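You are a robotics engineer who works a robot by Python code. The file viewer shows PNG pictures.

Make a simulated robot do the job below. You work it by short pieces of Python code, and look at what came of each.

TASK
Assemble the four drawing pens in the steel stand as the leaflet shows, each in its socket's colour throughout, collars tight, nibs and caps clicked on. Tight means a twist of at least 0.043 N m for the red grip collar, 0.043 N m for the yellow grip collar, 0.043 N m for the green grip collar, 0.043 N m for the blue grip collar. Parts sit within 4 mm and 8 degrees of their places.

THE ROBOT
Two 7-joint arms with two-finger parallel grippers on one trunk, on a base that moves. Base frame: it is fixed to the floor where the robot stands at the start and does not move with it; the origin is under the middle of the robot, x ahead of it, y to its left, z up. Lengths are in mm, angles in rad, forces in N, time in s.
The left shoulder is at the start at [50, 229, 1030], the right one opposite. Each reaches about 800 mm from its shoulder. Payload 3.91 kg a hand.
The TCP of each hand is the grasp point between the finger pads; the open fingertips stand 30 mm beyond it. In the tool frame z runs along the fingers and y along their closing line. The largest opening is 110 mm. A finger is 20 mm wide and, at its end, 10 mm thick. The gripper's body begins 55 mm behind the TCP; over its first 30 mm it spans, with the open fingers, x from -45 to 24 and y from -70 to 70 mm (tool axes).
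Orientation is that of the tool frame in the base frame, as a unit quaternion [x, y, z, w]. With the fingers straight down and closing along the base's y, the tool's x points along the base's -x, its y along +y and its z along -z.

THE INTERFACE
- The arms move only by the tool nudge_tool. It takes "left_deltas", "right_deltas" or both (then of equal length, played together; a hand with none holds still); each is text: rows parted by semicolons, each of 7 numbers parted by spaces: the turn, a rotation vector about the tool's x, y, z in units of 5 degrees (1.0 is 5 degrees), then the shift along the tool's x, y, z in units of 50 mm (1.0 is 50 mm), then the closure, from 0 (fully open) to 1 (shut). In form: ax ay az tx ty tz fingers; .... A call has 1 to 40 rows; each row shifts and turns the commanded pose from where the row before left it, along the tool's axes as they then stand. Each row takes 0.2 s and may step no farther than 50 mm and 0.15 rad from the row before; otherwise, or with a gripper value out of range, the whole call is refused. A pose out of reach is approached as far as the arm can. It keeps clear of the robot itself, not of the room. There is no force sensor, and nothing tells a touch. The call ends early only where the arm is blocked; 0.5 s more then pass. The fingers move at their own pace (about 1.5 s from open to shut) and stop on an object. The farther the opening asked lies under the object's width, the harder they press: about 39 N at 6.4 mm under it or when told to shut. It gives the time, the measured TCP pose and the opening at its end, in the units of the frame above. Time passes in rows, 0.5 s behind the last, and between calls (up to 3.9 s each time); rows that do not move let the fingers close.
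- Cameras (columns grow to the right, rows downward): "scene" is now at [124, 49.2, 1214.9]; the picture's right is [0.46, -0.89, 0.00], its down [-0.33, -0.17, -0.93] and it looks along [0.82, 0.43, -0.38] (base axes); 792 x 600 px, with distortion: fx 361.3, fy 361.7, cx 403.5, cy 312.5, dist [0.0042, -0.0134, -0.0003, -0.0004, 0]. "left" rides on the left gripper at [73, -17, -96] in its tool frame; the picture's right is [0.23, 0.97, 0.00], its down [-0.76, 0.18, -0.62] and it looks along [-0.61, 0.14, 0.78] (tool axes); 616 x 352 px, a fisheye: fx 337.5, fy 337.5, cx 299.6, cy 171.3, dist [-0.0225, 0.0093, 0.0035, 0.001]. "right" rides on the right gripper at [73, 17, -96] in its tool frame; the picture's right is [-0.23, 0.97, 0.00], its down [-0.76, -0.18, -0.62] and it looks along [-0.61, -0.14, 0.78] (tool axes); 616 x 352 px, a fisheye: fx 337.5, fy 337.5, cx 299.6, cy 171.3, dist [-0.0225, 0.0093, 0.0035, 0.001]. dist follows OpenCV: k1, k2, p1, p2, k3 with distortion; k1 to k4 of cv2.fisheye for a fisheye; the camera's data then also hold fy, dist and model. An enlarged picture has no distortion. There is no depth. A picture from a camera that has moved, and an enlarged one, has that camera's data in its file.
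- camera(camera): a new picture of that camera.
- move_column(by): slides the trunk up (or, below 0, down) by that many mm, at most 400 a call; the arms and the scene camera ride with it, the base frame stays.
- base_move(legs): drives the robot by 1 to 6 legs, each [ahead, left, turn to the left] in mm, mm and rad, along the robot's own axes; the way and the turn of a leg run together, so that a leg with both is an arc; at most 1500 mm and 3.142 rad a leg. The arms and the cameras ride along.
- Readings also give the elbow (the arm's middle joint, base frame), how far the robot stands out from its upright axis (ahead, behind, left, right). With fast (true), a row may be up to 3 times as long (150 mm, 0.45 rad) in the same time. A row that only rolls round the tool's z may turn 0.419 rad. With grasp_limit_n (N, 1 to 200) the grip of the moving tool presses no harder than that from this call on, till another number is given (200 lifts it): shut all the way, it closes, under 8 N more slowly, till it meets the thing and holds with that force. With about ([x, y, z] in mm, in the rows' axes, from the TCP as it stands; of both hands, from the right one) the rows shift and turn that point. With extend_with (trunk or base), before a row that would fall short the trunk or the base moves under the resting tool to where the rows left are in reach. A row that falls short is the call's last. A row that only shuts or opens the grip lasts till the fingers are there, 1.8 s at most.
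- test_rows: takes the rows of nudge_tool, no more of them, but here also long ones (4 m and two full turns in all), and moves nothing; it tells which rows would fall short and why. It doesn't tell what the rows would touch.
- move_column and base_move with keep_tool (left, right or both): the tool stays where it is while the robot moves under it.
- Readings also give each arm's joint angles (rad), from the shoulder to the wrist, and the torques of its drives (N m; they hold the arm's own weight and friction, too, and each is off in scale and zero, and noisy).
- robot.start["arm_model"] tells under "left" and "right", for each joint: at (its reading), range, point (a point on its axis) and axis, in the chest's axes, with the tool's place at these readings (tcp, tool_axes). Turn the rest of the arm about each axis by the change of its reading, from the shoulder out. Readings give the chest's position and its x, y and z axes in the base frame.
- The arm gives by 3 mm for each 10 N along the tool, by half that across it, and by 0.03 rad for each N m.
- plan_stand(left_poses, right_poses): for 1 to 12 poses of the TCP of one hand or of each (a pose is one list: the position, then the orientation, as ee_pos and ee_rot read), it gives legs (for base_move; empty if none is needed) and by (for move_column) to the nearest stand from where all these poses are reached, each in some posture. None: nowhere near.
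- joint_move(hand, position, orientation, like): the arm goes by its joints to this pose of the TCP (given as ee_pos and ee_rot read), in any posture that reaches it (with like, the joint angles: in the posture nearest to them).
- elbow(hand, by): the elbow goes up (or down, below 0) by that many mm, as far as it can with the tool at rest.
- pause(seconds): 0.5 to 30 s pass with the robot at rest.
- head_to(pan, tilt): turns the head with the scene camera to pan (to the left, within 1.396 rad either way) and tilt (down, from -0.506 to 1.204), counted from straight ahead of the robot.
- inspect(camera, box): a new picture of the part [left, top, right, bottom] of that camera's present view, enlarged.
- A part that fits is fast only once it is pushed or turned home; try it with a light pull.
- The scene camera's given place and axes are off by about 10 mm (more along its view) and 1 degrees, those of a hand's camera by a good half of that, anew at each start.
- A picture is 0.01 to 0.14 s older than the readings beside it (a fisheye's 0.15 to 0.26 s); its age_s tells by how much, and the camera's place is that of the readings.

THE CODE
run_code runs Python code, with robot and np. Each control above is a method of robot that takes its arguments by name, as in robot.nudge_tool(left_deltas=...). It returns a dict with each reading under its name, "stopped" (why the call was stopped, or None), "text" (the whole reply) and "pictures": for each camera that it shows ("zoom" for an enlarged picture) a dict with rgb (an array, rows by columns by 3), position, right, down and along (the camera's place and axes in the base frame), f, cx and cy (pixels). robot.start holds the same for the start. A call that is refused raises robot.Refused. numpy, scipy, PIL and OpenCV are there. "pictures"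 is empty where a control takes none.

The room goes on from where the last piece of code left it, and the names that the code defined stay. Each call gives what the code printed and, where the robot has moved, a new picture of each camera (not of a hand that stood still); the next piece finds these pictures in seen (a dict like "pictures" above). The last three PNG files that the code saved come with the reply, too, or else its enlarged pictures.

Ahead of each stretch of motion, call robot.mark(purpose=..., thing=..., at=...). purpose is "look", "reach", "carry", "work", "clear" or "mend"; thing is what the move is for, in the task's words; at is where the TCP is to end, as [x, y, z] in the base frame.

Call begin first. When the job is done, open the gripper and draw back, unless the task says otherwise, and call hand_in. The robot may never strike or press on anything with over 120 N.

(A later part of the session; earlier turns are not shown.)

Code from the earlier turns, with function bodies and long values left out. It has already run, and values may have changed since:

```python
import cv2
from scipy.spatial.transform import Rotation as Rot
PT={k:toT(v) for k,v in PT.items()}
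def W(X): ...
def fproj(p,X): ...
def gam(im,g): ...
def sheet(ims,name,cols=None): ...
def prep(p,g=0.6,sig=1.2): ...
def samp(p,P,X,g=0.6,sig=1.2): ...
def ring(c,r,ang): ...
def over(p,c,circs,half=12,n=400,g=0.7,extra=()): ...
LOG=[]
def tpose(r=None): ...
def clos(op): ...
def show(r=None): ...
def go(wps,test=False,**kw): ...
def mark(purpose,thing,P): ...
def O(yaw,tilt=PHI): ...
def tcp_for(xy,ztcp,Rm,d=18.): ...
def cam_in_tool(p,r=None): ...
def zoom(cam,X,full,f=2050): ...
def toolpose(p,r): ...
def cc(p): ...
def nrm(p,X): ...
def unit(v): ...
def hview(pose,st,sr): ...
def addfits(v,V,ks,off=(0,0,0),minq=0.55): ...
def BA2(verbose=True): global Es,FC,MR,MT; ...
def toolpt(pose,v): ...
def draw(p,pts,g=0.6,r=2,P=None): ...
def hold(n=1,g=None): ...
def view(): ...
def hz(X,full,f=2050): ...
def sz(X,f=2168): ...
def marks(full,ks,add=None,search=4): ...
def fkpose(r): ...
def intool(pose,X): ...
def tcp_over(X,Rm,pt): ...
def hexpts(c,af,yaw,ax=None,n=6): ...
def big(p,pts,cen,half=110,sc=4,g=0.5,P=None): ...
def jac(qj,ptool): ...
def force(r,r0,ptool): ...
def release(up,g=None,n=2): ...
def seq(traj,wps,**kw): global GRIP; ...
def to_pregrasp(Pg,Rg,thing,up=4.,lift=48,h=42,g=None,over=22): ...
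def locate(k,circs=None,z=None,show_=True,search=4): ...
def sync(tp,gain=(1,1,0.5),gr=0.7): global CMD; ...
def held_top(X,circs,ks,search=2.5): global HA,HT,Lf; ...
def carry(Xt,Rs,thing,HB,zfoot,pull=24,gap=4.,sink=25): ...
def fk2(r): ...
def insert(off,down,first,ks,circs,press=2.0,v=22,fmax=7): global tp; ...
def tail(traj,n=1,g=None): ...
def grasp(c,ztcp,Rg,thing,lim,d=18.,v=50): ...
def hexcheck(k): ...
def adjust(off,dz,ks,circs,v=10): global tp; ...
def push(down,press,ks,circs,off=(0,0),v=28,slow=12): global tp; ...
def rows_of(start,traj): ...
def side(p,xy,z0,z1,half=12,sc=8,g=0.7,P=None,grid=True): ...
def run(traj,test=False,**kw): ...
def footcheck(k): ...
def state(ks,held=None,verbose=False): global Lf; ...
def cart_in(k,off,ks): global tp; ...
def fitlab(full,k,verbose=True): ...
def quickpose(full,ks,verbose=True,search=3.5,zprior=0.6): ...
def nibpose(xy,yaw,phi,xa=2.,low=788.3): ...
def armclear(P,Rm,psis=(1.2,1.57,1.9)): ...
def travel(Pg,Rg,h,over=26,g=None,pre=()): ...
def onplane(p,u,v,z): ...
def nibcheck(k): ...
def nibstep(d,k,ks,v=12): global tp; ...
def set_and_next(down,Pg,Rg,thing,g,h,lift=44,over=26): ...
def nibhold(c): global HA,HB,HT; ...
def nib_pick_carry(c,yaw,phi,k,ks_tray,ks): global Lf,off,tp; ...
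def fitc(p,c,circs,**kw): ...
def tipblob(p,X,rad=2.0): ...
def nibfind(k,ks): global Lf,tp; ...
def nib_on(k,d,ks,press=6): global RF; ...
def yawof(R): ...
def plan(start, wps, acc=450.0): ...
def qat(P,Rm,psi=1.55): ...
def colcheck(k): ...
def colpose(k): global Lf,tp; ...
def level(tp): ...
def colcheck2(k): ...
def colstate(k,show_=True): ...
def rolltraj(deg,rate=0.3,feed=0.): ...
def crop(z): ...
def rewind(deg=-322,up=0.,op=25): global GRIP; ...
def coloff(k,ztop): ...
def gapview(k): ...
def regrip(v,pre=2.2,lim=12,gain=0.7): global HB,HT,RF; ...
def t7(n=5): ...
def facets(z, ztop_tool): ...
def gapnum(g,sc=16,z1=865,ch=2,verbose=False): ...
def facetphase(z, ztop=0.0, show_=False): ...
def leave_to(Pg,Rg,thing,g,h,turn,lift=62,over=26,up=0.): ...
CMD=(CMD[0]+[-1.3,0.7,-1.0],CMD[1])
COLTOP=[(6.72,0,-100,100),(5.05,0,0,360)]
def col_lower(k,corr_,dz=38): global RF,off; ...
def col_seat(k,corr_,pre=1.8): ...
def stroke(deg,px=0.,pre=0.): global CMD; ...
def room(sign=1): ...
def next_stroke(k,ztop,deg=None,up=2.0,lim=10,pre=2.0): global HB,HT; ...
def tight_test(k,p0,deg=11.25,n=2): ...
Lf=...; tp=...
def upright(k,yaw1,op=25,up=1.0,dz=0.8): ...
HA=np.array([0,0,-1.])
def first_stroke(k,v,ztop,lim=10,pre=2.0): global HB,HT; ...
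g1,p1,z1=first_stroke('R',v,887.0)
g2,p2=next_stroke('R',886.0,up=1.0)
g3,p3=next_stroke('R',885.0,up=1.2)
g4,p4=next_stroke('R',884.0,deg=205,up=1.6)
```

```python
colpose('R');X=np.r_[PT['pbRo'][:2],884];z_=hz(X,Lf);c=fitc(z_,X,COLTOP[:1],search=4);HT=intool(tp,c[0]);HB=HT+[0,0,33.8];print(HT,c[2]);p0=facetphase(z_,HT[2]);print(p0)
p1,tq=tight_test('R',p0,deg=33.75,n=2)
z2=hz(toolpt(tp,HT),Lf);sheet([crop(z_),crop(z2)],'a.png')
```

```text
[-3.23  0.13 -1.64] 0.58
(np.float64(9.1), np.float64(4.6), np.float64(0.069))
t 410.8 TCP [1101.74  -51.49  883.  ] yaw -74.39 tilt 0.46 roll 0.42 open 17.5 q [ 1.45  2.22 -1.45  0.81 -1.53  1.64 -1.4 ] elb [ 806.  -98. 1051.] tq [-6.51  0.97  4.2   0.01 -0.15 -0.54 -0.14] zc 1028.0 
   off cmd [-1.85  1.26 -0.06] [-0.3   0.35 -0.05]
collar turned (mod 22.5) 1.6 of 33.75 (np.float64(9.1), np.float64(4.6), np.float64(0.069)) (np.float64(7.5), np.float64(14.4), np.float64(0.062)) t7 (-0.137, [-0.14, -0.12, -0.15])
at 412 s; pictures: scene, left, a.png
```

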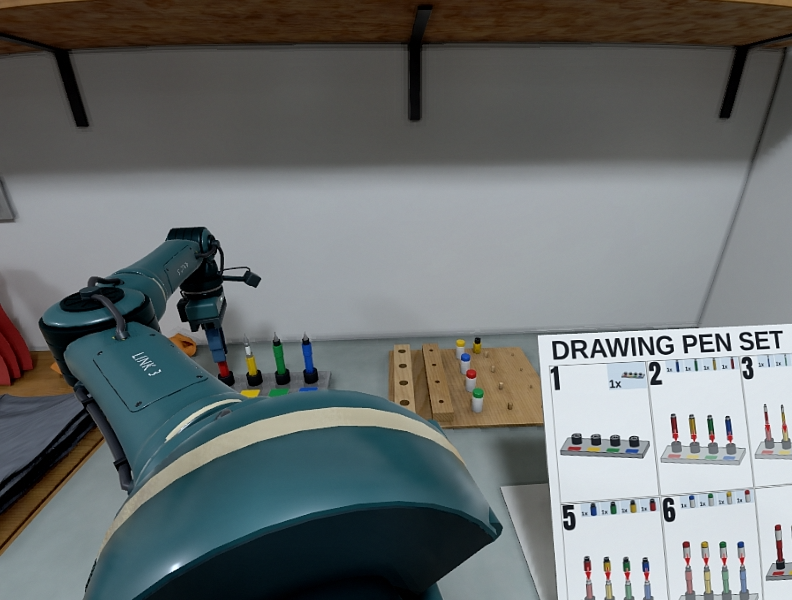

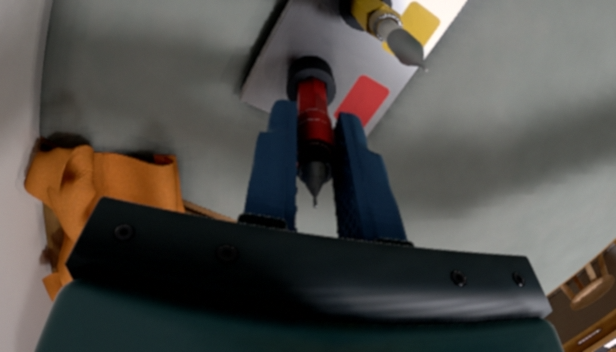

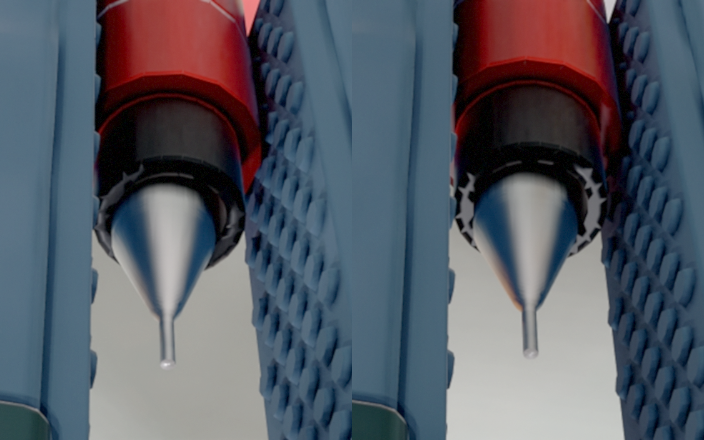

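```python
Rk=O(-3,0.33);cY=np.array([1189.3,-583.8,820.3]);Pg=tcp_for(cY,821,Rk,18)
print(armclear(Pg,Rk),armclear(Pg+[0,0,68],Rk))
r=leave_to(Pg,Rk,'yellow grip collar',clos(25),42,71,up=0.6)
if r is not None:
    Lf=view();tp=quickpose(Lf,['capY','colY'],True)
    c=locate('colY',COLTOP,search=4)
```

```text
[(1.2, 166, array([ 1.84,  1.21, -2.18,  0.8 , -1.5 ,  1.15,  0.85])), (1.57, 172, array([ 1.42,  1.25, -1.45,  0.8 , -1.83,  1.3 ,  0.84])), (1.9, 171, array([ 1.09,  1.2 , -0.83,  0.8 , -2.13,  1.42,  0.79]))] [(1.2, 168, array([ 2.12,  1.18, -2.4 ,  0.79, -1.44,  1.26,  0.82])), (1.57, 170, array([ 1.77,  1.24, -1.73,  0.79, -1.78,  1.4 ,  0.81])), (1.9, 168, array([ 1.39,  1.22, -1.07,  0.79, -2.08,  1.52,  0.76]))]
t 412.6 TCP [1103.12  -52.57  884.3 ] yaw -74.39 tilt 0.46 roll 0.42 open 25.6 q [ 1.45  2.21 -1.45  0.8  -1.53  1.64 -1.4 ] elb [ 806. -101. 1051.] tq [-5.8   1.61  3.3   0.01  0.06 -0.14  0.06] zc 1028.0 
   off cmd [-0.48  0.18  0.64] [-0.3   0.35 -0.05]
t 417.4 TCP [1182.72 -582.71  862.7 ] yaw -3.24 tilt 18.82 roll 0.29 open 25.6 q [ 1.27  1.23 -0.96  0.82 -2.1   1.5   0.78] elb [ 909. -368.  999.] tq [ 9.63  3.43  3.57  1.92 -0.16 -0.26 -0.05] zc 1024.1 
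   off cmd [-0.76  0.79 -0.3 ] [-0.28  0.11 -0.24]
   capY [-0.14  0.92  0.  ] [9.26] 1.0 
   colY [-0.72  0.99  0.  ] [6.71] 1.0 
pose fix [ 0.61 -0.97  0.54] n 2 res 2.8 | true-cmd [-0.56 -0.15  0.31] [-0.23  0.05 -0.09]
found colY [1189.04 -583.88  820.31] moved [-0.22 -0.05  0.  ] [6.76 5.12] 0.74
at 417 s; pictures: scene, left, a.png
```

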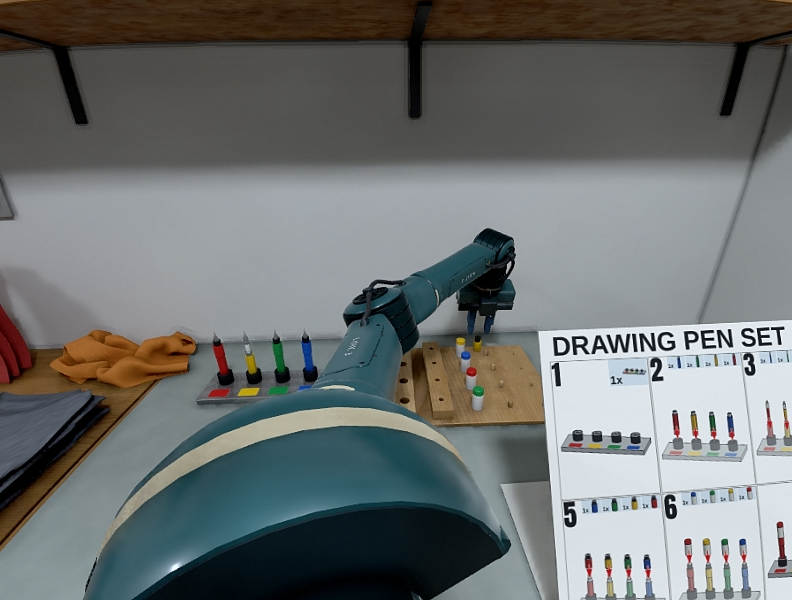

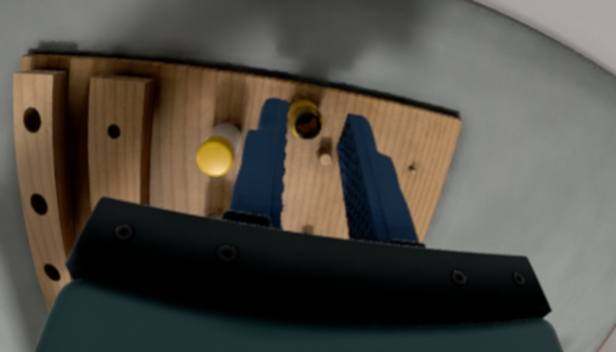

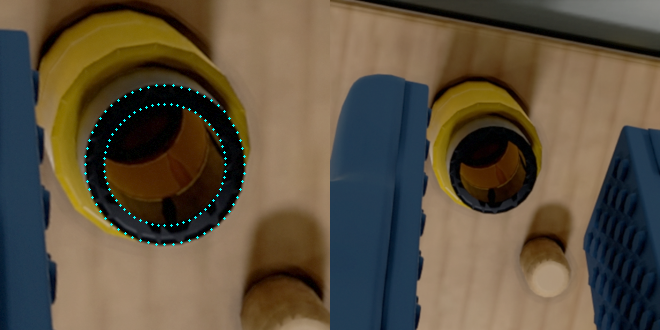

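```python
sync(tp);cY=c.copy()
r=grasp(cY,821,Rk,'yellow grip collar',14,d=18)
p,cc_=held_top(cY,COLTOP,['capY'])
print(Lf['tool'][0]-CMD[0],HA)
sheet([over(p,cc_[0],[(r_,)+x[1:] for r_,x in zip(cc_[1],COLTOP)],14,400),cv2.resize(gam(p['rgb'],0.7),(400,400),interpolation=cv2.INTER_AREA)],'a.png')
```

```text
t 420.1 TCP [1183.22 -582.82  822.2 ] yaw -3.24 tilt 18.82 roll 0.29 open 17.8 q [ 1.17  1.23 -0.97  0.81 -2.05  1.4   0.8 ] elb [ 908. -368.  985.] tq [ 9.66  5.13  3.63  1.45 -0.23 -0.18  0.03] zc 1024.1 
   off cmd [-0.    0.75  1.2 ] [-0.28  0.11 -0.24]
pose fix [ 0.63 -0.86 -0.15] n 1 res 0.1 | true-cmd [ 0.09 -0.14  0.59] [-0.24  0.11 -0.15]
held [1188.67 -584.22  820.31] moved [-0.37 -0.34  0.  ] [6.82 5.12] 0.69 HT [4.69 0.2  2.94]
[ 0.09 -0.14  0.59] [ 0.32  0.   -0.95]
at 420 s; pictures: scene, left, a.png
```

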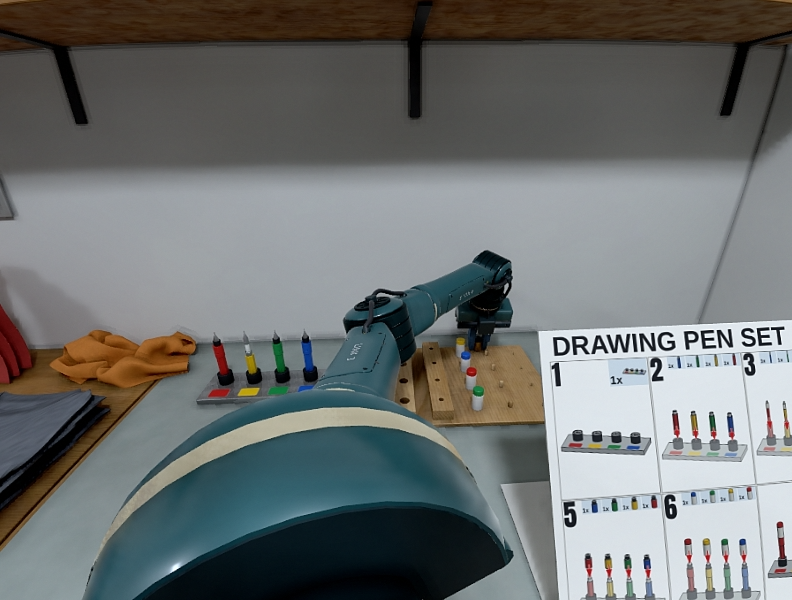

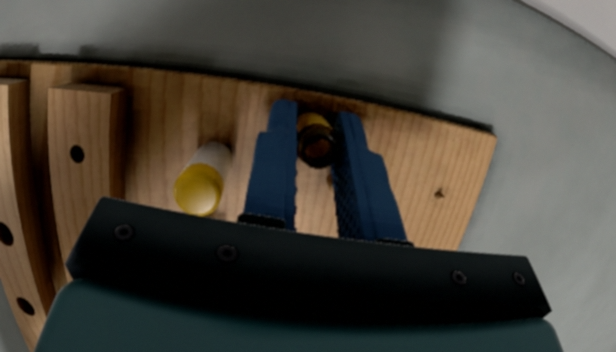

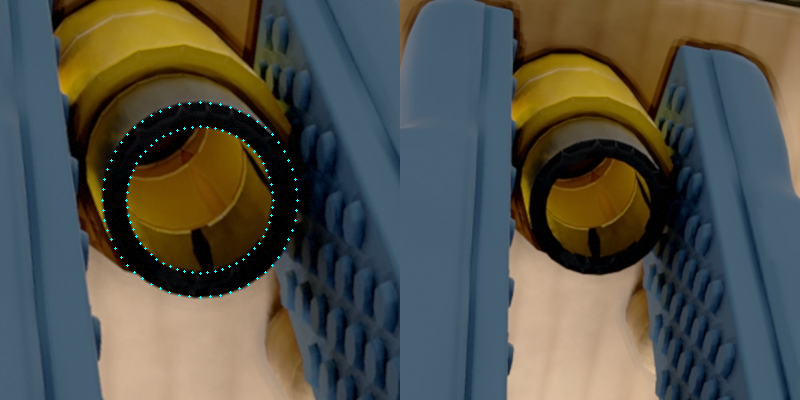

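```python
HB=HT-33.8*HA;print(HB)
Rs=O(22,0.33)
r=carry(np.r_[PT['pbYo'][:2]+[0.4,-0.9],896],Rs,'yellow grip collar',HB,922,pull=16,gap=4,sink=45)
colpose('Y');print(tp[0]-CMD[0],np.degrees(Rot.from_matrix(level(tp)).as_rotvec()));off=colcheck('Y')
```

```text
[-6.21  0.06 34.94]
t 425.6 TCP [1093.87 -110.5   935.6 ] yaw 21.77 tilt 19.04 roll 0.03 open 17.8 q [ 1.52  2.43 -1.3   1.43 -1.78  1.55  0.67] elb [ 755.  -59. 1044.] tq [-6.51  0.3   5.54  0.05 -0.14 -0.23  0.01] zc 1027.1 
   off cmd [-2.48 -0.15  0.54] [ 0.02 -0.13 -0.23]
[-2.47  0.23  0.47] [-0.21  0.14  0.  ]
foot - barrel top [-1.97 -0.72 42.08] rim fit [-0.04 -0.27  0.  ] 0.43 foot fit [0.17 0.18 0.  ] 0.57
at 426 s; pictures: scene, left, a.png
```

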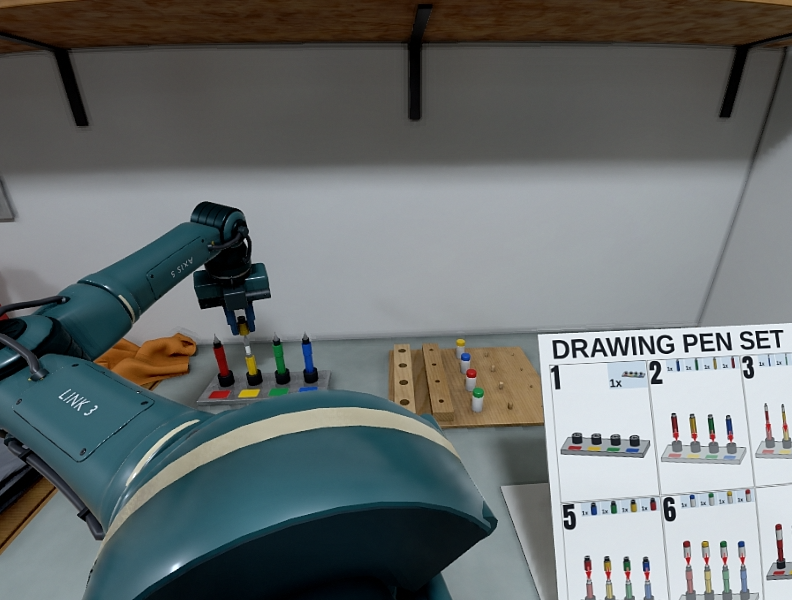

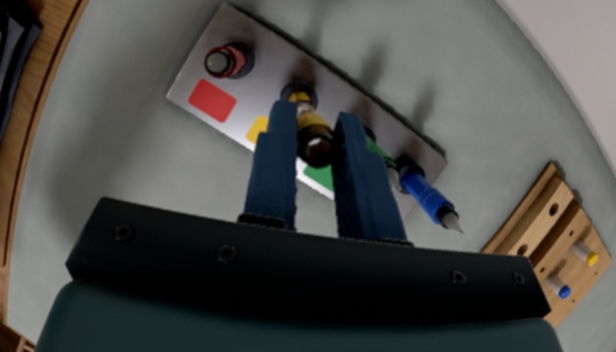

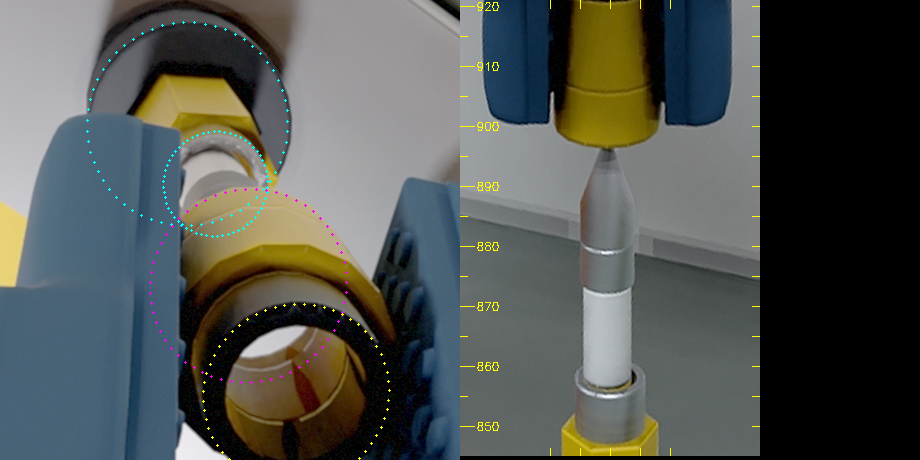

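```python
mark('carry','yellow grip collar',CMD[0]+[1.5,0.2,-47])
col_lower('Y',(1.5,0.2),dz=38.5)
```

```text
t 427.7 TCP [1096.27 -108.63  897.6 ] yaw 21.77 tilt 19.04 roll 0.03 open 17.8 q [ 1.58  2.44 -1.4   1.45 -1.81  1.49  0.69] elb [ 752.  -57. 1025.] tq [-6.8  -0.31  5.5   0.31 -0.14 -0.3   0.04] zc 1025.0 
   off cmd [-1.67  1.39  1.02] [ 0.23 -0.27 -0.23]
F [-0.35  0.27  0.05] [-1.75  1.2   0.61] [-0.25  0.19  0.  ]
foot - barrel top [0.35 0.6  3.75] socket fit [0.48 0.95 0.  ] 0.45 foot fit [0.27 0.2  0.  ] 0.57 => off [ 0.14 -0.15]
at 428 s; pictures: scene, left, a.png
```

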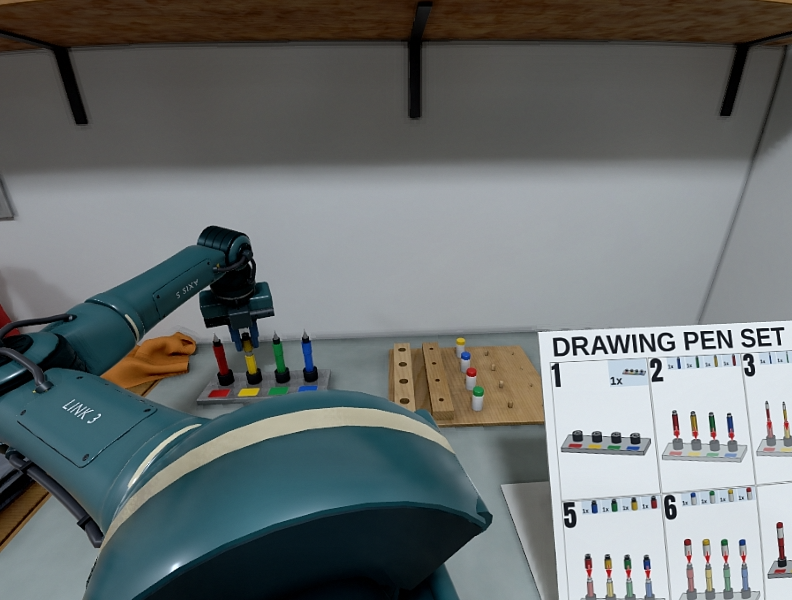

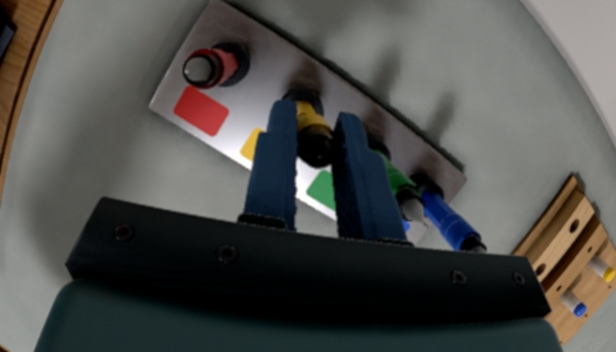

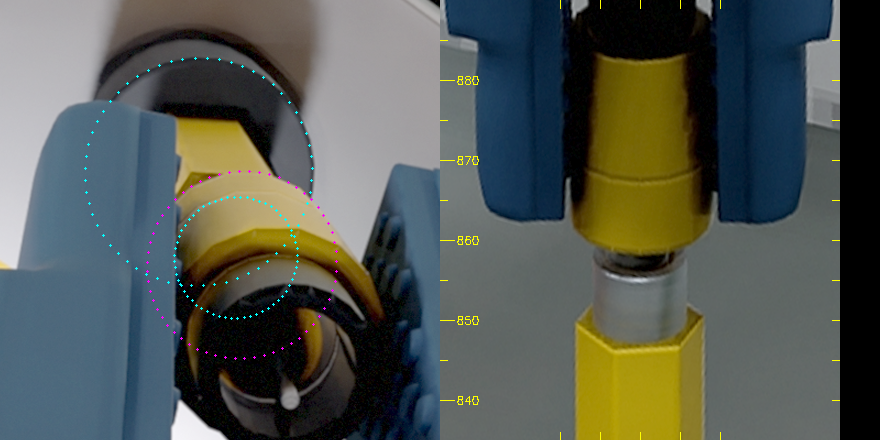

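```python
F,z=col_seat('Y',(0.,0.),pre=1.3)
print(qat(np.r_[PT['pbYo'][:2],887],O(153,0)))
```

```text
t 429.2 TCP [1096.56 -109.21  888.6 ] yaw 21.70 tilt 18.83 roll 0.18 open 17.8 q [ 1.59  2.44 -1.43  1.45 -1.81  1.47  0.68] elb [ 748.  -60. 1023.] tq [-6.28  0.05  5.28 -0.13 -0.58 -0.16  0.  ] zc 1025.0 
   off cmd [-1.38  0.82  2.06] [ 0.   -0.13 -0.3 ]
F [-0.69 -1.52  0.7 ] read-cmd [-1.09  1.08  1.83] top slip [ 0.15 -0.04  0.05] 0.68 foot [ 0.93  0.35 -5.1 ]
[ 1.44  2.24 -1.44  1.04 -1.51  1.63  2.78]
at 429 s; pictures: scene, left, a.png
```

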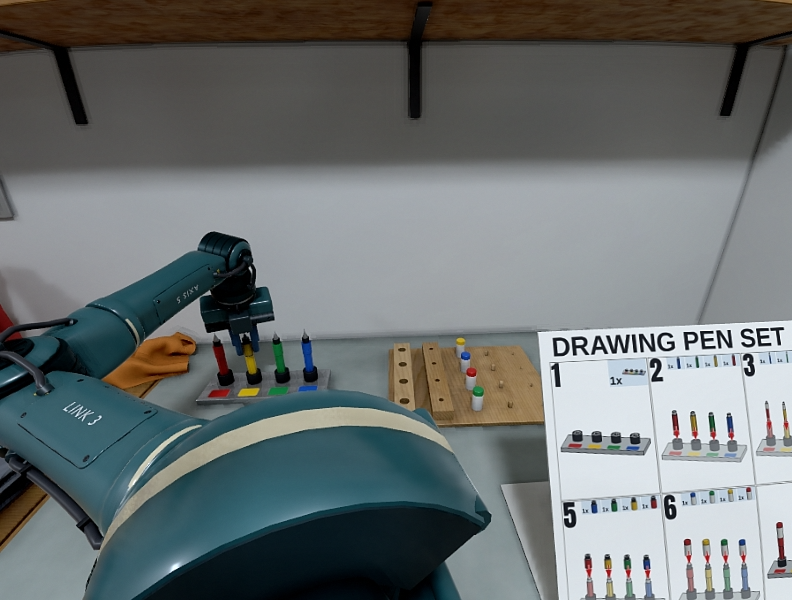

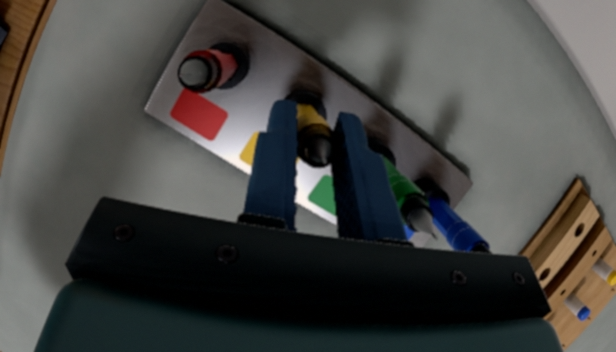

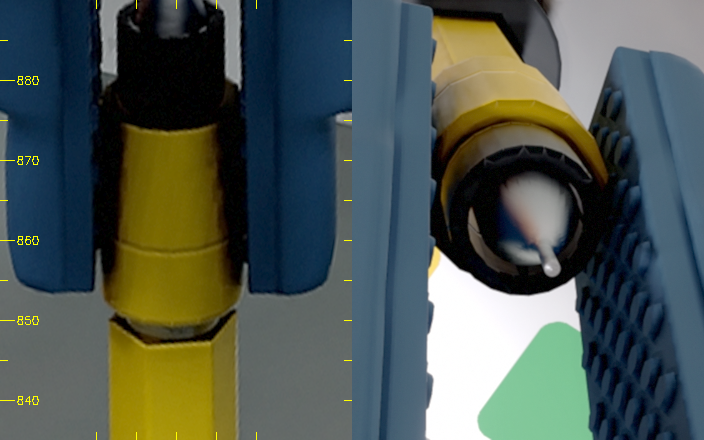

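```python
tr=upright('Y',151.5,op=27,up=0.3,dz=0.3)
t=robot.test_rows(left_deltas=rows_of(CMD,tr))['text'];print(t)
if 'every row is in reach' in t:
    run(tr);HA=np.array([0,0,-1.])
    v,z_=coloff('Y',887.0);print(room());g0=gapview('Y');sheet([crop(z_),g0],'a.png')
```

```text
every row is in reach
t 432.5 TCP [1102.28 -107.54  885.7 ] yaw 151.41 tilt 0.26 roll 0.23 open 26.7 q [ 1.59  2.22 -1.37  1.02 -1.7   1.75  2.74] elb [ 806.  -97. 1028.] tq [-5.31 -0.87  4.39  1.    0.02  0.03 -0.06] zc 1025.4 
   off cmd [-0.73  0.66 -0.15] [ 0.15 -0.21 -0.09]
collar top in tool [ 0.13 -1.6  -1.22] 0.82 read-cmd [-1.23  0.93 -0.06]
323.0336048947581
at 433 s; pictures: scene, left, a.png
```

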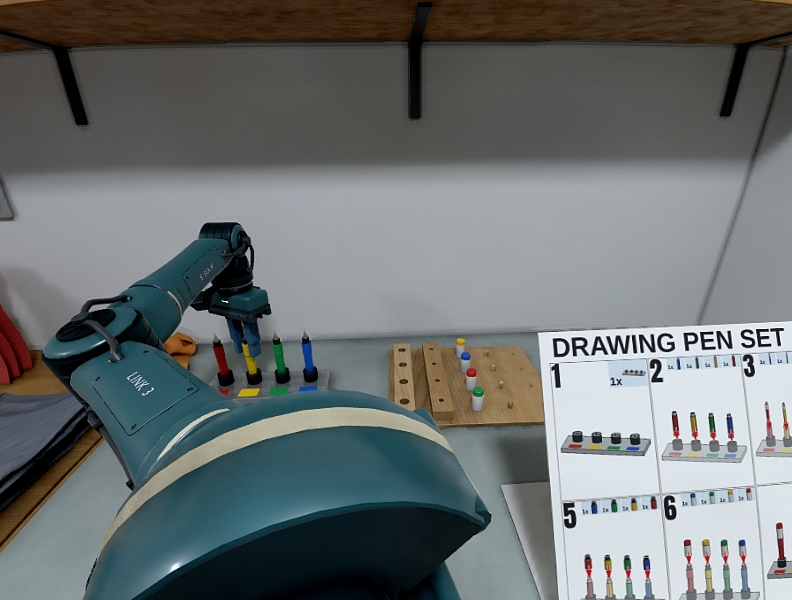

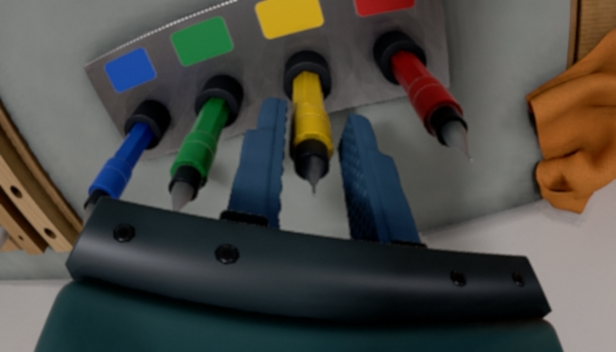

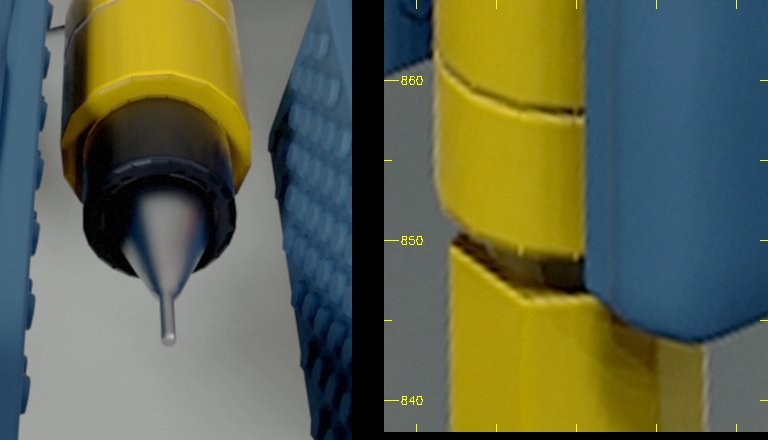

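```python
g1,p1,z1=first_stroke('Y',v,887.0);sheet([g0,g1,crop(z1)],'a.png')
```

```text
t 434.2 TCP [1102.77 -107.66  885.6 ] yaw 151.29 tilt 0.26 roll 0.23 open 17.5 q [ 1.59  2.22 -1.38  1.03 -1.7   1.74  2.74] elb [ 806.  -97. 1028.] tq [-4.45 -0.73  2.75  1.25  0.1  -0.08  0.04] zc 1025.5 
   off cmd [0.37 1.49 1.75] [ 0.15 -0.21 -0.21]
top in tool [ 1.02  0.23 -1.57] F [-0.42  0.41  6.63]
t 438.7 TCP [1102.64 -106.28  885.3 ] yaw -172.06 tilt 0.36 roll -0.36 open 17.5 q [ 1.46  2.23 -1.4   1.02 -1.55  1.68 -2.9 ] elb [ 804.  -96. 1042.] tq [-4.93  1.62  3.46  0.21 -0.05  0.27 -0.02] zc 1020.7 
   off cmd [0.24 2.87 1.45] [-0.36 -0.06 -0.3 ]
F [ 1.34 -1.23  1.6 ] read-cmd [-0.49  1.81  1.15] top slip [ 0.01 -0.14  0.  ] 0.76 foot [-0.02  0.69 -5.62]
facets (np.float64(21.7), np.float64(5.4), np.float64(0.066)) (np.float64(14.2), np.float64(6.2), np.float64(0.082)) t7 -0.02
at 439 s; pictures: scene, left, a.png
```

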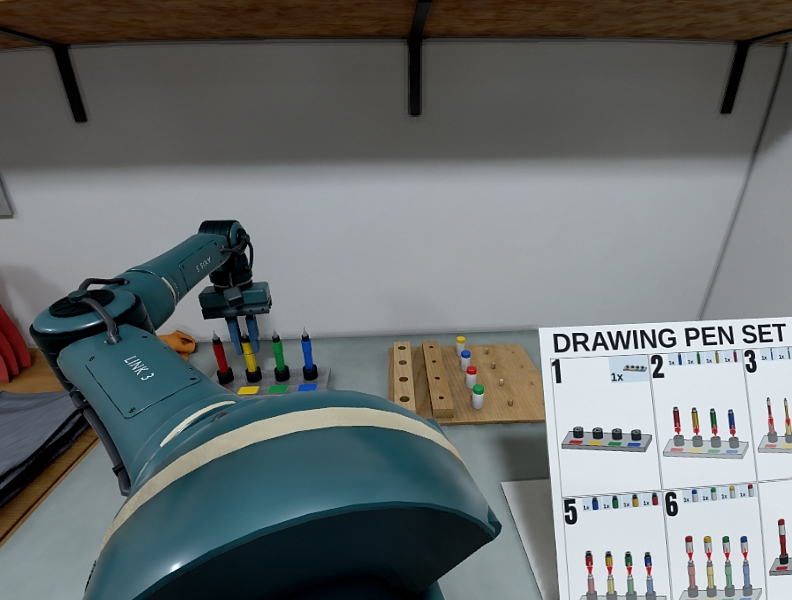

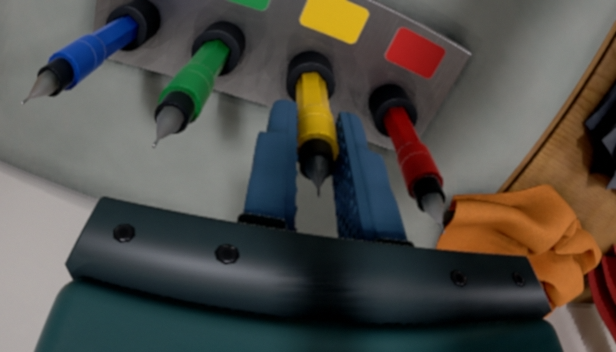

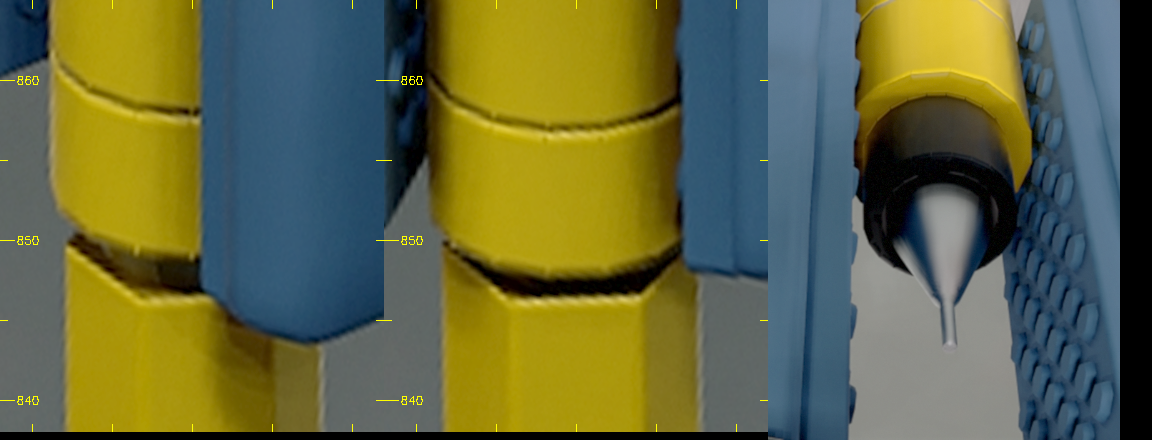

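```python
g2,p2=next_stroke('Y',886.0,up=1.0);sheet([g1,g2],'a.png')
```

```text
t 443.0 TCP [1101.56 -107.43  886.5 ] yaw 153.93 tilt 0.23 roll 0.23 open 24.7 q [ 1.42  2.24 -1.42  1.03 -1.51  1.65  2.79] elb [ 803.  -95. 1050.] tq [-5.12  1.89  4.69 -0.4   0.04  0.   -0.07] zc 1021.3 
   off cmd [-0.95  1.08  1.65] [ 0.21 -0.1   0.02]
collar top in tool [-0.55 -0.04  0.53] 0.74 read-cmd [-1.61  1.09  1.67]
t 444.8 TCP [1100.99 -106.51  885.6 ] yaw 153.93 tilt 0.11 roll 0.11 open 17.7 q [ 1.42  2.24 -1.42  1.03 -1.51  1.64  2.79] elb [ 803.  -97. 1050.] tq [-5.36  2.12  3.65 -0.12 -0.2  -0.1  -0.03] zc 1021.3 
   off cmd [-1.86  2.19  2.75] [ 0.1  -0.05  0.02]
t 449.4 TCP [1101.41 -108.47  883.7 ] yaw -172.17 tilt 0.23 roll 0.22 open 17.6 q [ 1.46  2.24 -1.41  1.03 -1.55  1.67 -2.9 ] elb [ 806.  -97. 1044.] tq [-5.21  0.71  4.11  0.38  0.13 -0.01  0.06] zc 1022.6 
   off cmd [-1.43  0.24  0.85] [ 0.23 -0.03 -0.24]
F [-0.07  0.78  2.63] read-cmd [-1.83  0.42  0.96] top slip [-0.12 -0.29 -0.  ] 0.62 foot [ 0.45 -0.62 -7.85]
facets (np.float64(13.8), np.float64(17.4), np.float64(0.071)) (np.float64(1.8), np.float64(16.4), np.float64(0.054)) t7 0.06
at 449 s; pictures: scene, a.png
```

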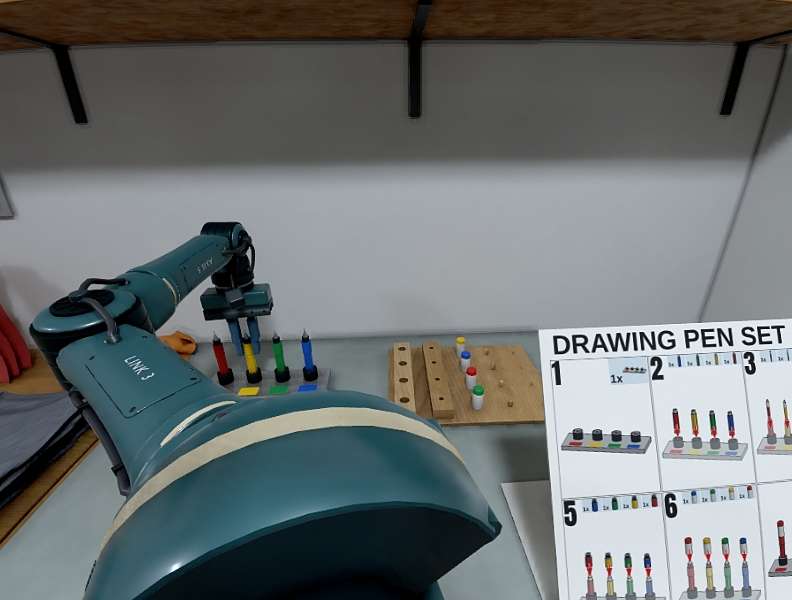

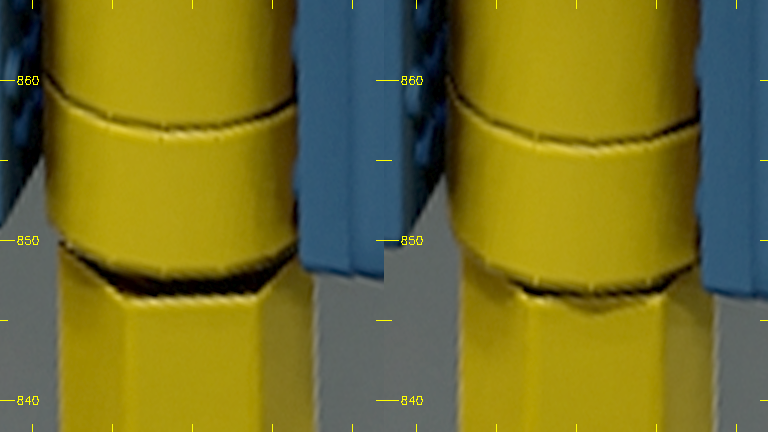

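```python
g3,p3=next_stroke('Y',885.0,up=1.2);sheet([g2,g3,gapview('G')],'a.png');print(t7(1))
```

```text
t 453.7 TCP [1102.4  -107.27  884.6 ] yaw 153.59 tilt 0.26 roll 0.23 open 24.5 q [ 1.4   2.24 -1.42  1.03 -1.49  1.64  2.78] elb [ 801.  -99. 1051.] tq [-5.19  2.14  4.61 -0.39  0.01  0.05 -0.04] zc 1019.6 
   off cmd [-0.39  1.79  0.55] [ 0.16 -0.2   0.14]
collar top in tool [-0.49 -0.33 -0.29] 0.72 read-cmd [-1.19  1.99  0.65]
t 455.6 TCP [1102.   -107.19  885.5 ] yaw 153.47 tilt 0.41 roll 0.35 open 16.8 q [ 1.4   2.24 -1.42  1.03 -1.49  1.64  2.78] elb [ 801.  -99. 1051.] tq [-4.61  2.15  3.4   0.02  0.05 -0.04 -0.01] zc 1019.7 
   off cmd [-0.99  2.23  3.45] [ 0.21 -0.36  0.02]
t 460.2 TCP [1102.02 -107.86  883.5 ] yaw -172.17 tilt 0.36 roll 0.36 open 16.8 q [ 1.46  2.23 -1.41  1.03 -1.56  1.67 -2.9 ] elb [ 802.  -98. 1041.] tq [-4.76  0.22  4.04  0.84  0.45 -0.04  0.03] zc 1021.1 
   off cmd [-0.97  1.56  1.45] [0.36 0.06 0.05]
F [-0.25  2.35  3.55] read-cmd [-1.58  1.34  1.28] top slip [-0.12 -0.05 -0.  ] 0.54 foot [ 0.72 -0.03 -9.  ]
facets (np.float64(22.4), np.float64(3.9), np.float64(0.071)) (np.float64(11.3), np.float64(3.5), np.float64(0.081)) t7 0.03
(-0.005, [0.03, -0.04])
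at 461 s; pictures: scene, a.png
```

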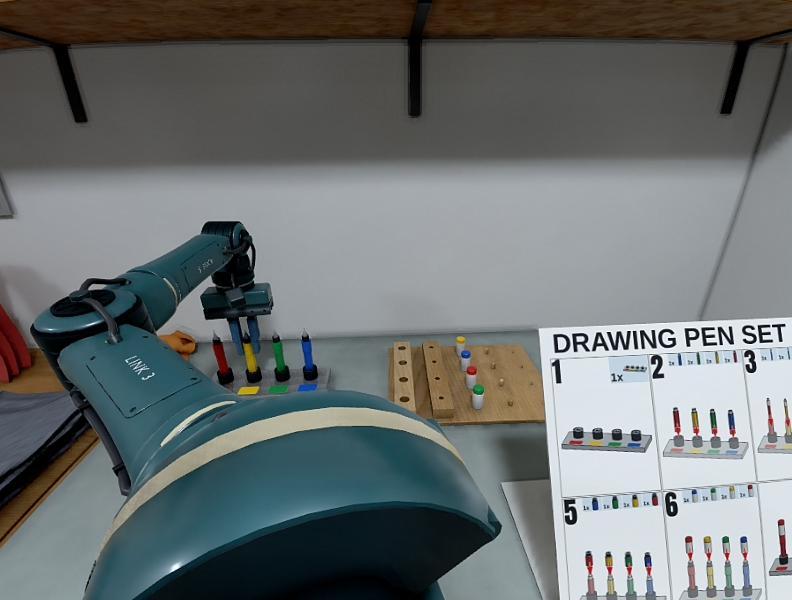

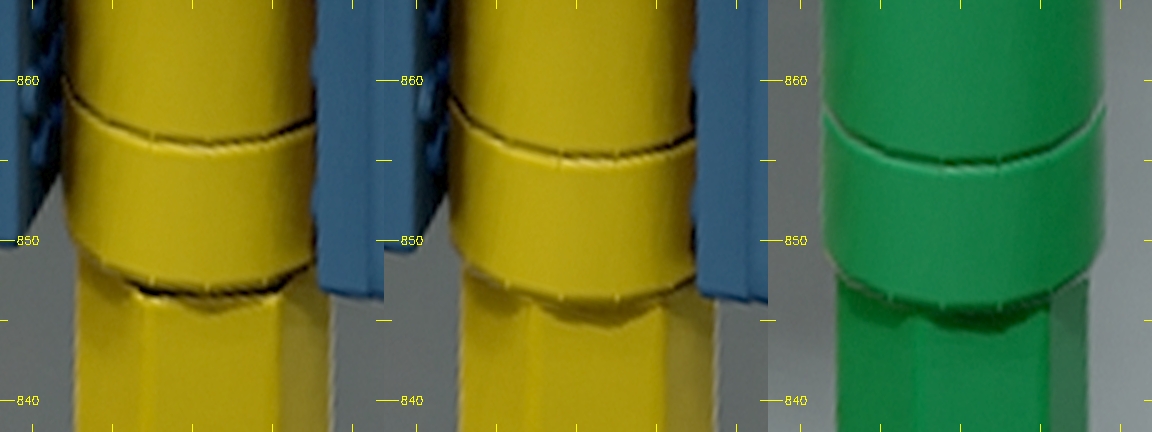

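```python
g4,p4=next_stroke('Y',884.0,deg=205,up=1.2);sheet([g3,g4,gapview('G')],'a.png');print(t7(2))
```

```text
t 464.9 TCP [1101.03 -107.63  884.8 ] yaw 153.13 tilt 0.16 roll 0.12 open 24.5 q [ 1.4   2.24 -1.42  1.03 -1.49  1.64  2.78] elb [ 802.  -96. 1049.] tq [-4.88  1.31  4.39 -0.25  0.04  0.05 -0.03] zc 1017.3 
   off cmd [-1.96  1.8   1.55] [ 0.05 -0.15  0.08]
collar top in tool [-1.22  1.12  0.32] 0.58 read-cmd [-2.62  1.38  1.06]
t 466.4 TCP [1102.19 -107.72  882.6 ] yaw 153.13 tilt 0.11 roll 0.00 open 16.8 q [ 1.4   2.24 -1.42  1.02 -1.49  1.64  2.77] elb [ 801. -102. 1051.] tq [-5.19  2.54  4.09  0.15 -0.13  0.03  0.04] zc 1017.3 
   off cmd [-1.91  1.39  1.35] [-0.05 -0.1   0.08]
t 469.5 TCP [1101.79 -107.65  882.1 ] yaw -52.35 tilt 0.32 roll 0.17 open 16.5 q [ 1.46  2.24 -1.41  1.02 -1.54  1.67 -0.81] elb [ 804.  -96. 1042.] tq [-5.65  2.24  4.21 -0.82 -0.53 -0.08 -0.11] zc 1018.5 
   off cmd [-2.32  1.47  0.85] [-0.32 -0.04 -0.4 ]
F [-0.83 -2.46 -0.3 ] read-cmd [-1.39  0.31  0.87] top slip [-2.26  0.12 -0.01] 0.18 foot [ 0.7  -1.38 -8.24]
facets (np.float64(11.3), np.float64(15.6), np.float64(0.072)) (np.float64(15.4), np.float64(0.2), np.float64(0.064)) t7 -0.11
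(-0.063, [-0.11, -0.05, -0.03])
at 471 s; pictures: scene, left, a.png
```

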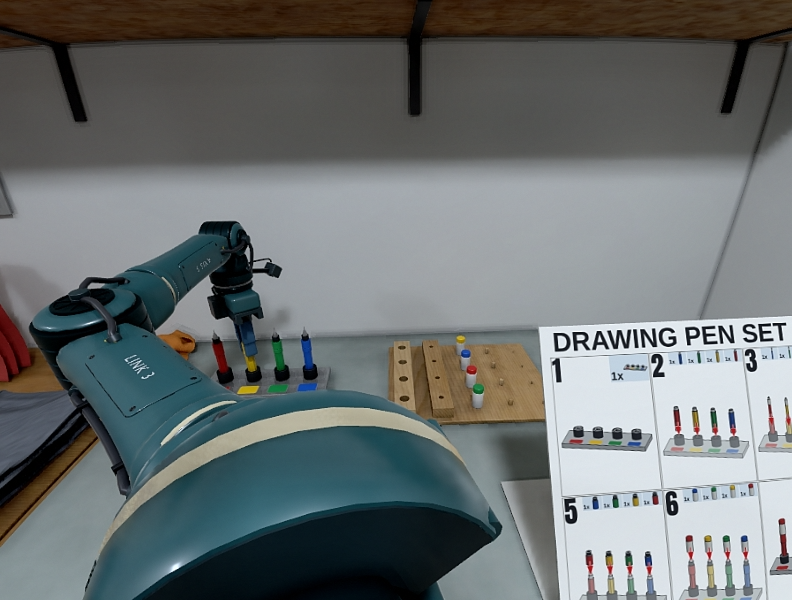

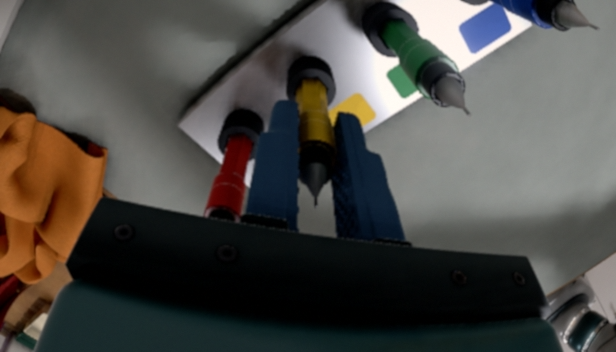

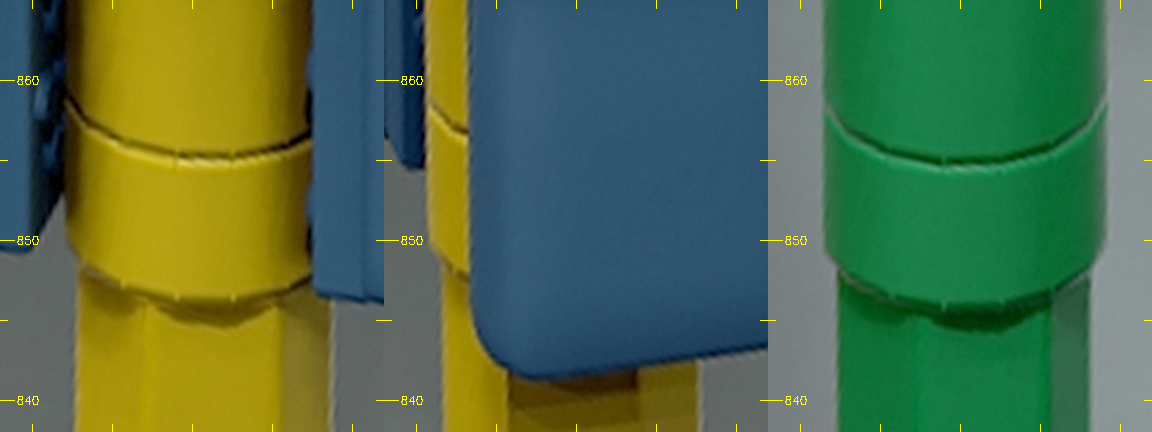

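```python
colpose('Y');X=np.r_[PT['pbYo'][:2],884];z_=hz(X,Lf);c=fitc(z_,X,COLTOP[:1],search=4);HT=intool(tp,c[0]);HB=HT+[0,0,33.8];print(HT,c[2]);p0=facetphase(z_,HT[2]);print(p0)
p1,tq=tight_test('Y',p0,deg=33.75,n=2)
z2=hz(toolpt(tp,HT),Lf);sheet([crop(z_),crop(z2)],'a.png')
```

```text
[-2.06  0.21 -1.89] 0.54
(np.float64(15.8), np.float64(0.6), np.float64(0.07))
t 472.6 TCP [1101.68 -108.59  883.4 ] yaw -85.87 tilt 0.36 roll 0.27 open 17.1 q [ 1.43  2.24 -1.42  1.03 -1.52  1.66 -1.39] elb [ 803.  -97. 1047.] tq [-5.53  1.74  4.38  0.1  -0.11 -0.07 -0.02] zc 1018.5 
   off cmd [-1.18 -0.5   2.15] [ 0.22  0.29 -0.17]
collar turned (mod 22.5) 0.6 of 33.75 (np.float64(15.8), np.float64(0.6), np.float64(0.07)) (np.float64(15.2), np.float64(11.0), np.float64(0.065)) t7 (-0.047, [-0.02, -0.08, -0.04])
at 474 s; pictures: scene, left, a.png
```

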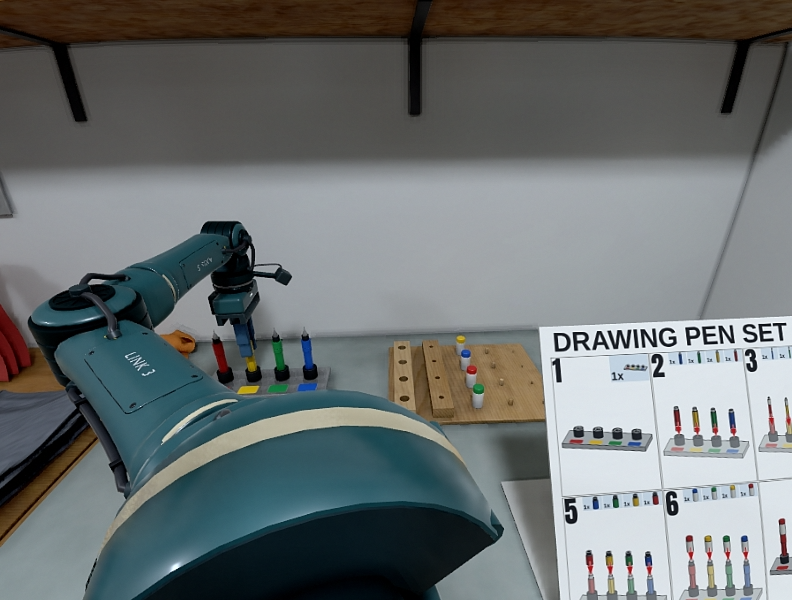

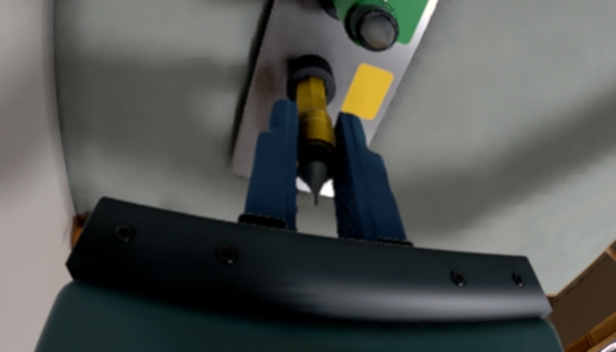

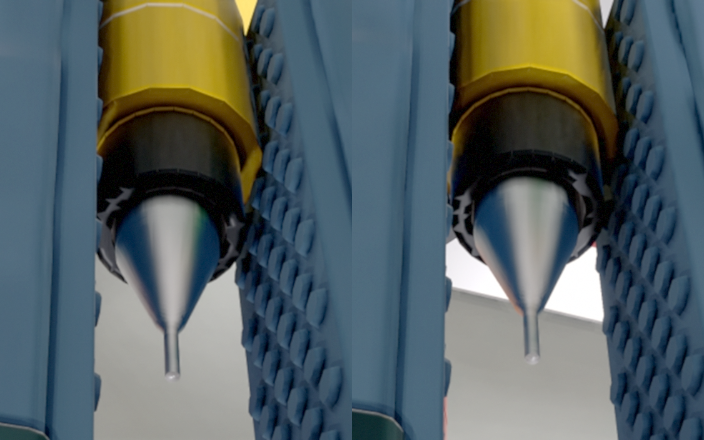

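```python
print(t7(6))
# baseline: free readings of joint 7 from the log with the hand upright and open or turning freely
b=[(round(r['clock']),r['left_opening'],r['left_joint angles'][6],r['left_joint torques'][6]) for c_,r in LOG[-45:]]
for x in b: print(x)
```

```text
(-0.066, [-0.02, -0.08, -0.04, -0.09, -0.04, -0.1, -0.09])
(332, 17.3, -2.199, 0.08)
(333, 17.2, -2.398, 0.0)
(338, 25.3, 2.78, -0.05)
(340, 17.2, 2.775, 0.05)
(343, 17.6, -0.705, -0.07)
(344, 17.6, -0.904, -0.08)
(347, 17.6, -1.494, -0.18)
(349, 24.3, -1.492, 0.05)
(354, 24.3, 0.365, -0.03)
(357, 17.3, 0.379, -0.01)
(362, 17.3, 0.546, -0.01)
(365, 17.3, 0.56, -0.01)
(366, 17.3, 0.565, 0.01)
(370, 27.4, 2.733, 0.01)
(372, 17.3, 2.733, 0.04)
(376, 17.2, -2.896, 0.05)
(381, 25.3, 2.78, -0.01)
(382, 16.4, 2.772, -0.02)
(387, 16.4, -2.901, 0.02)
(391, 25.2, 2.782, -0.06)
(393, 17.3, 2.782, -0.05)
(398, 17.2, -2.892, -0.02)
(403, 25.0, 2.775, -0.08)
(405, 18.0, 2.768, -0.04)
(408, 17.5, -0.808, -0.1)
(411, 17.5, -1.396, -0.14)
(413, 25.6, -1.403, 0.06)
(417, 25.6, 0.778, -0.05)
(420, 17.8, 0.803, 0.03)
(426, 17.8, 0.672, 0.01)
(428, 17.8, 0.686, 0.04)
(429, 17.8, 0.684, 0.0)
(432, 26.7, 2.738, -0.06)
(434, 17.5, 2.742, 0.04)
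(439, 17.5, -2.904, -0.02)
(443, 24.7, 2.791, -0.07)
(445, 17.7, 2.787, -0.03)
(449, 17.6, -2.899, 0.06)
(454, 24.5, 2.782, -0.04)
(456, 16.8, 2.784, -0.01)
(460, 16.8, -2.897, 0.03)
(465, 24.5, 2.78, -0.03)
(466, 16.8, 2.773, 0.04)
(470, 16.5, -0.813, -0.11)
(473, 17.1, -1.391, -0.02)
at 477 s; pictures: scene
```

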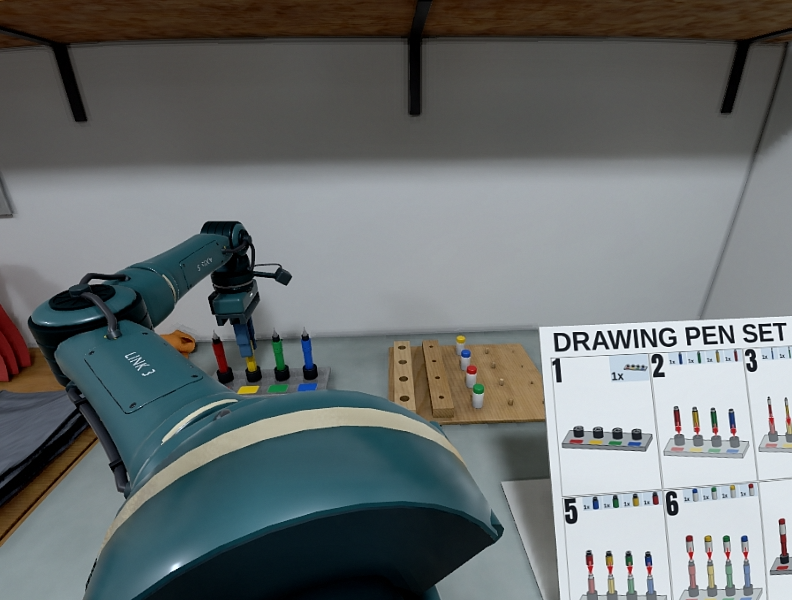

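```python
run(tail(rolltraj(20,0.1),1),grasp_limit_n=13)
colpose('Y');z_=hz(toolpt(tp,HT),Lf);p2=facetphase(z_,HT[2]);print(p1,p2,t7(2))
```

```text
t 478.3 TCP [1102.21 -106.96  882.7 ] yaw -105.36 tilt 0.16 roll 0.16 open 16.9 q [ 1.44  2.23 -1.41  1.02 -1.53  1.67 -1.74] elb [ 801.  -96. 1044.] tq [-5.72  0.88  5.03 -0.12 -0.1  -0.47 -0.11] zc 1017.6 
   off cmd [-0.65  1.13  1.45] [0.06 0.15 0.34]
(np.float64(15.2), np.float64(11.0), np.float64(0.065)) (np.float64(15.3), np.float64(8.2), np.float64(0.105)) (-0.123, [-0.11, -0.14, -0.12])
at 479 s; pictures: scene, left, 1276_zoom.png
```

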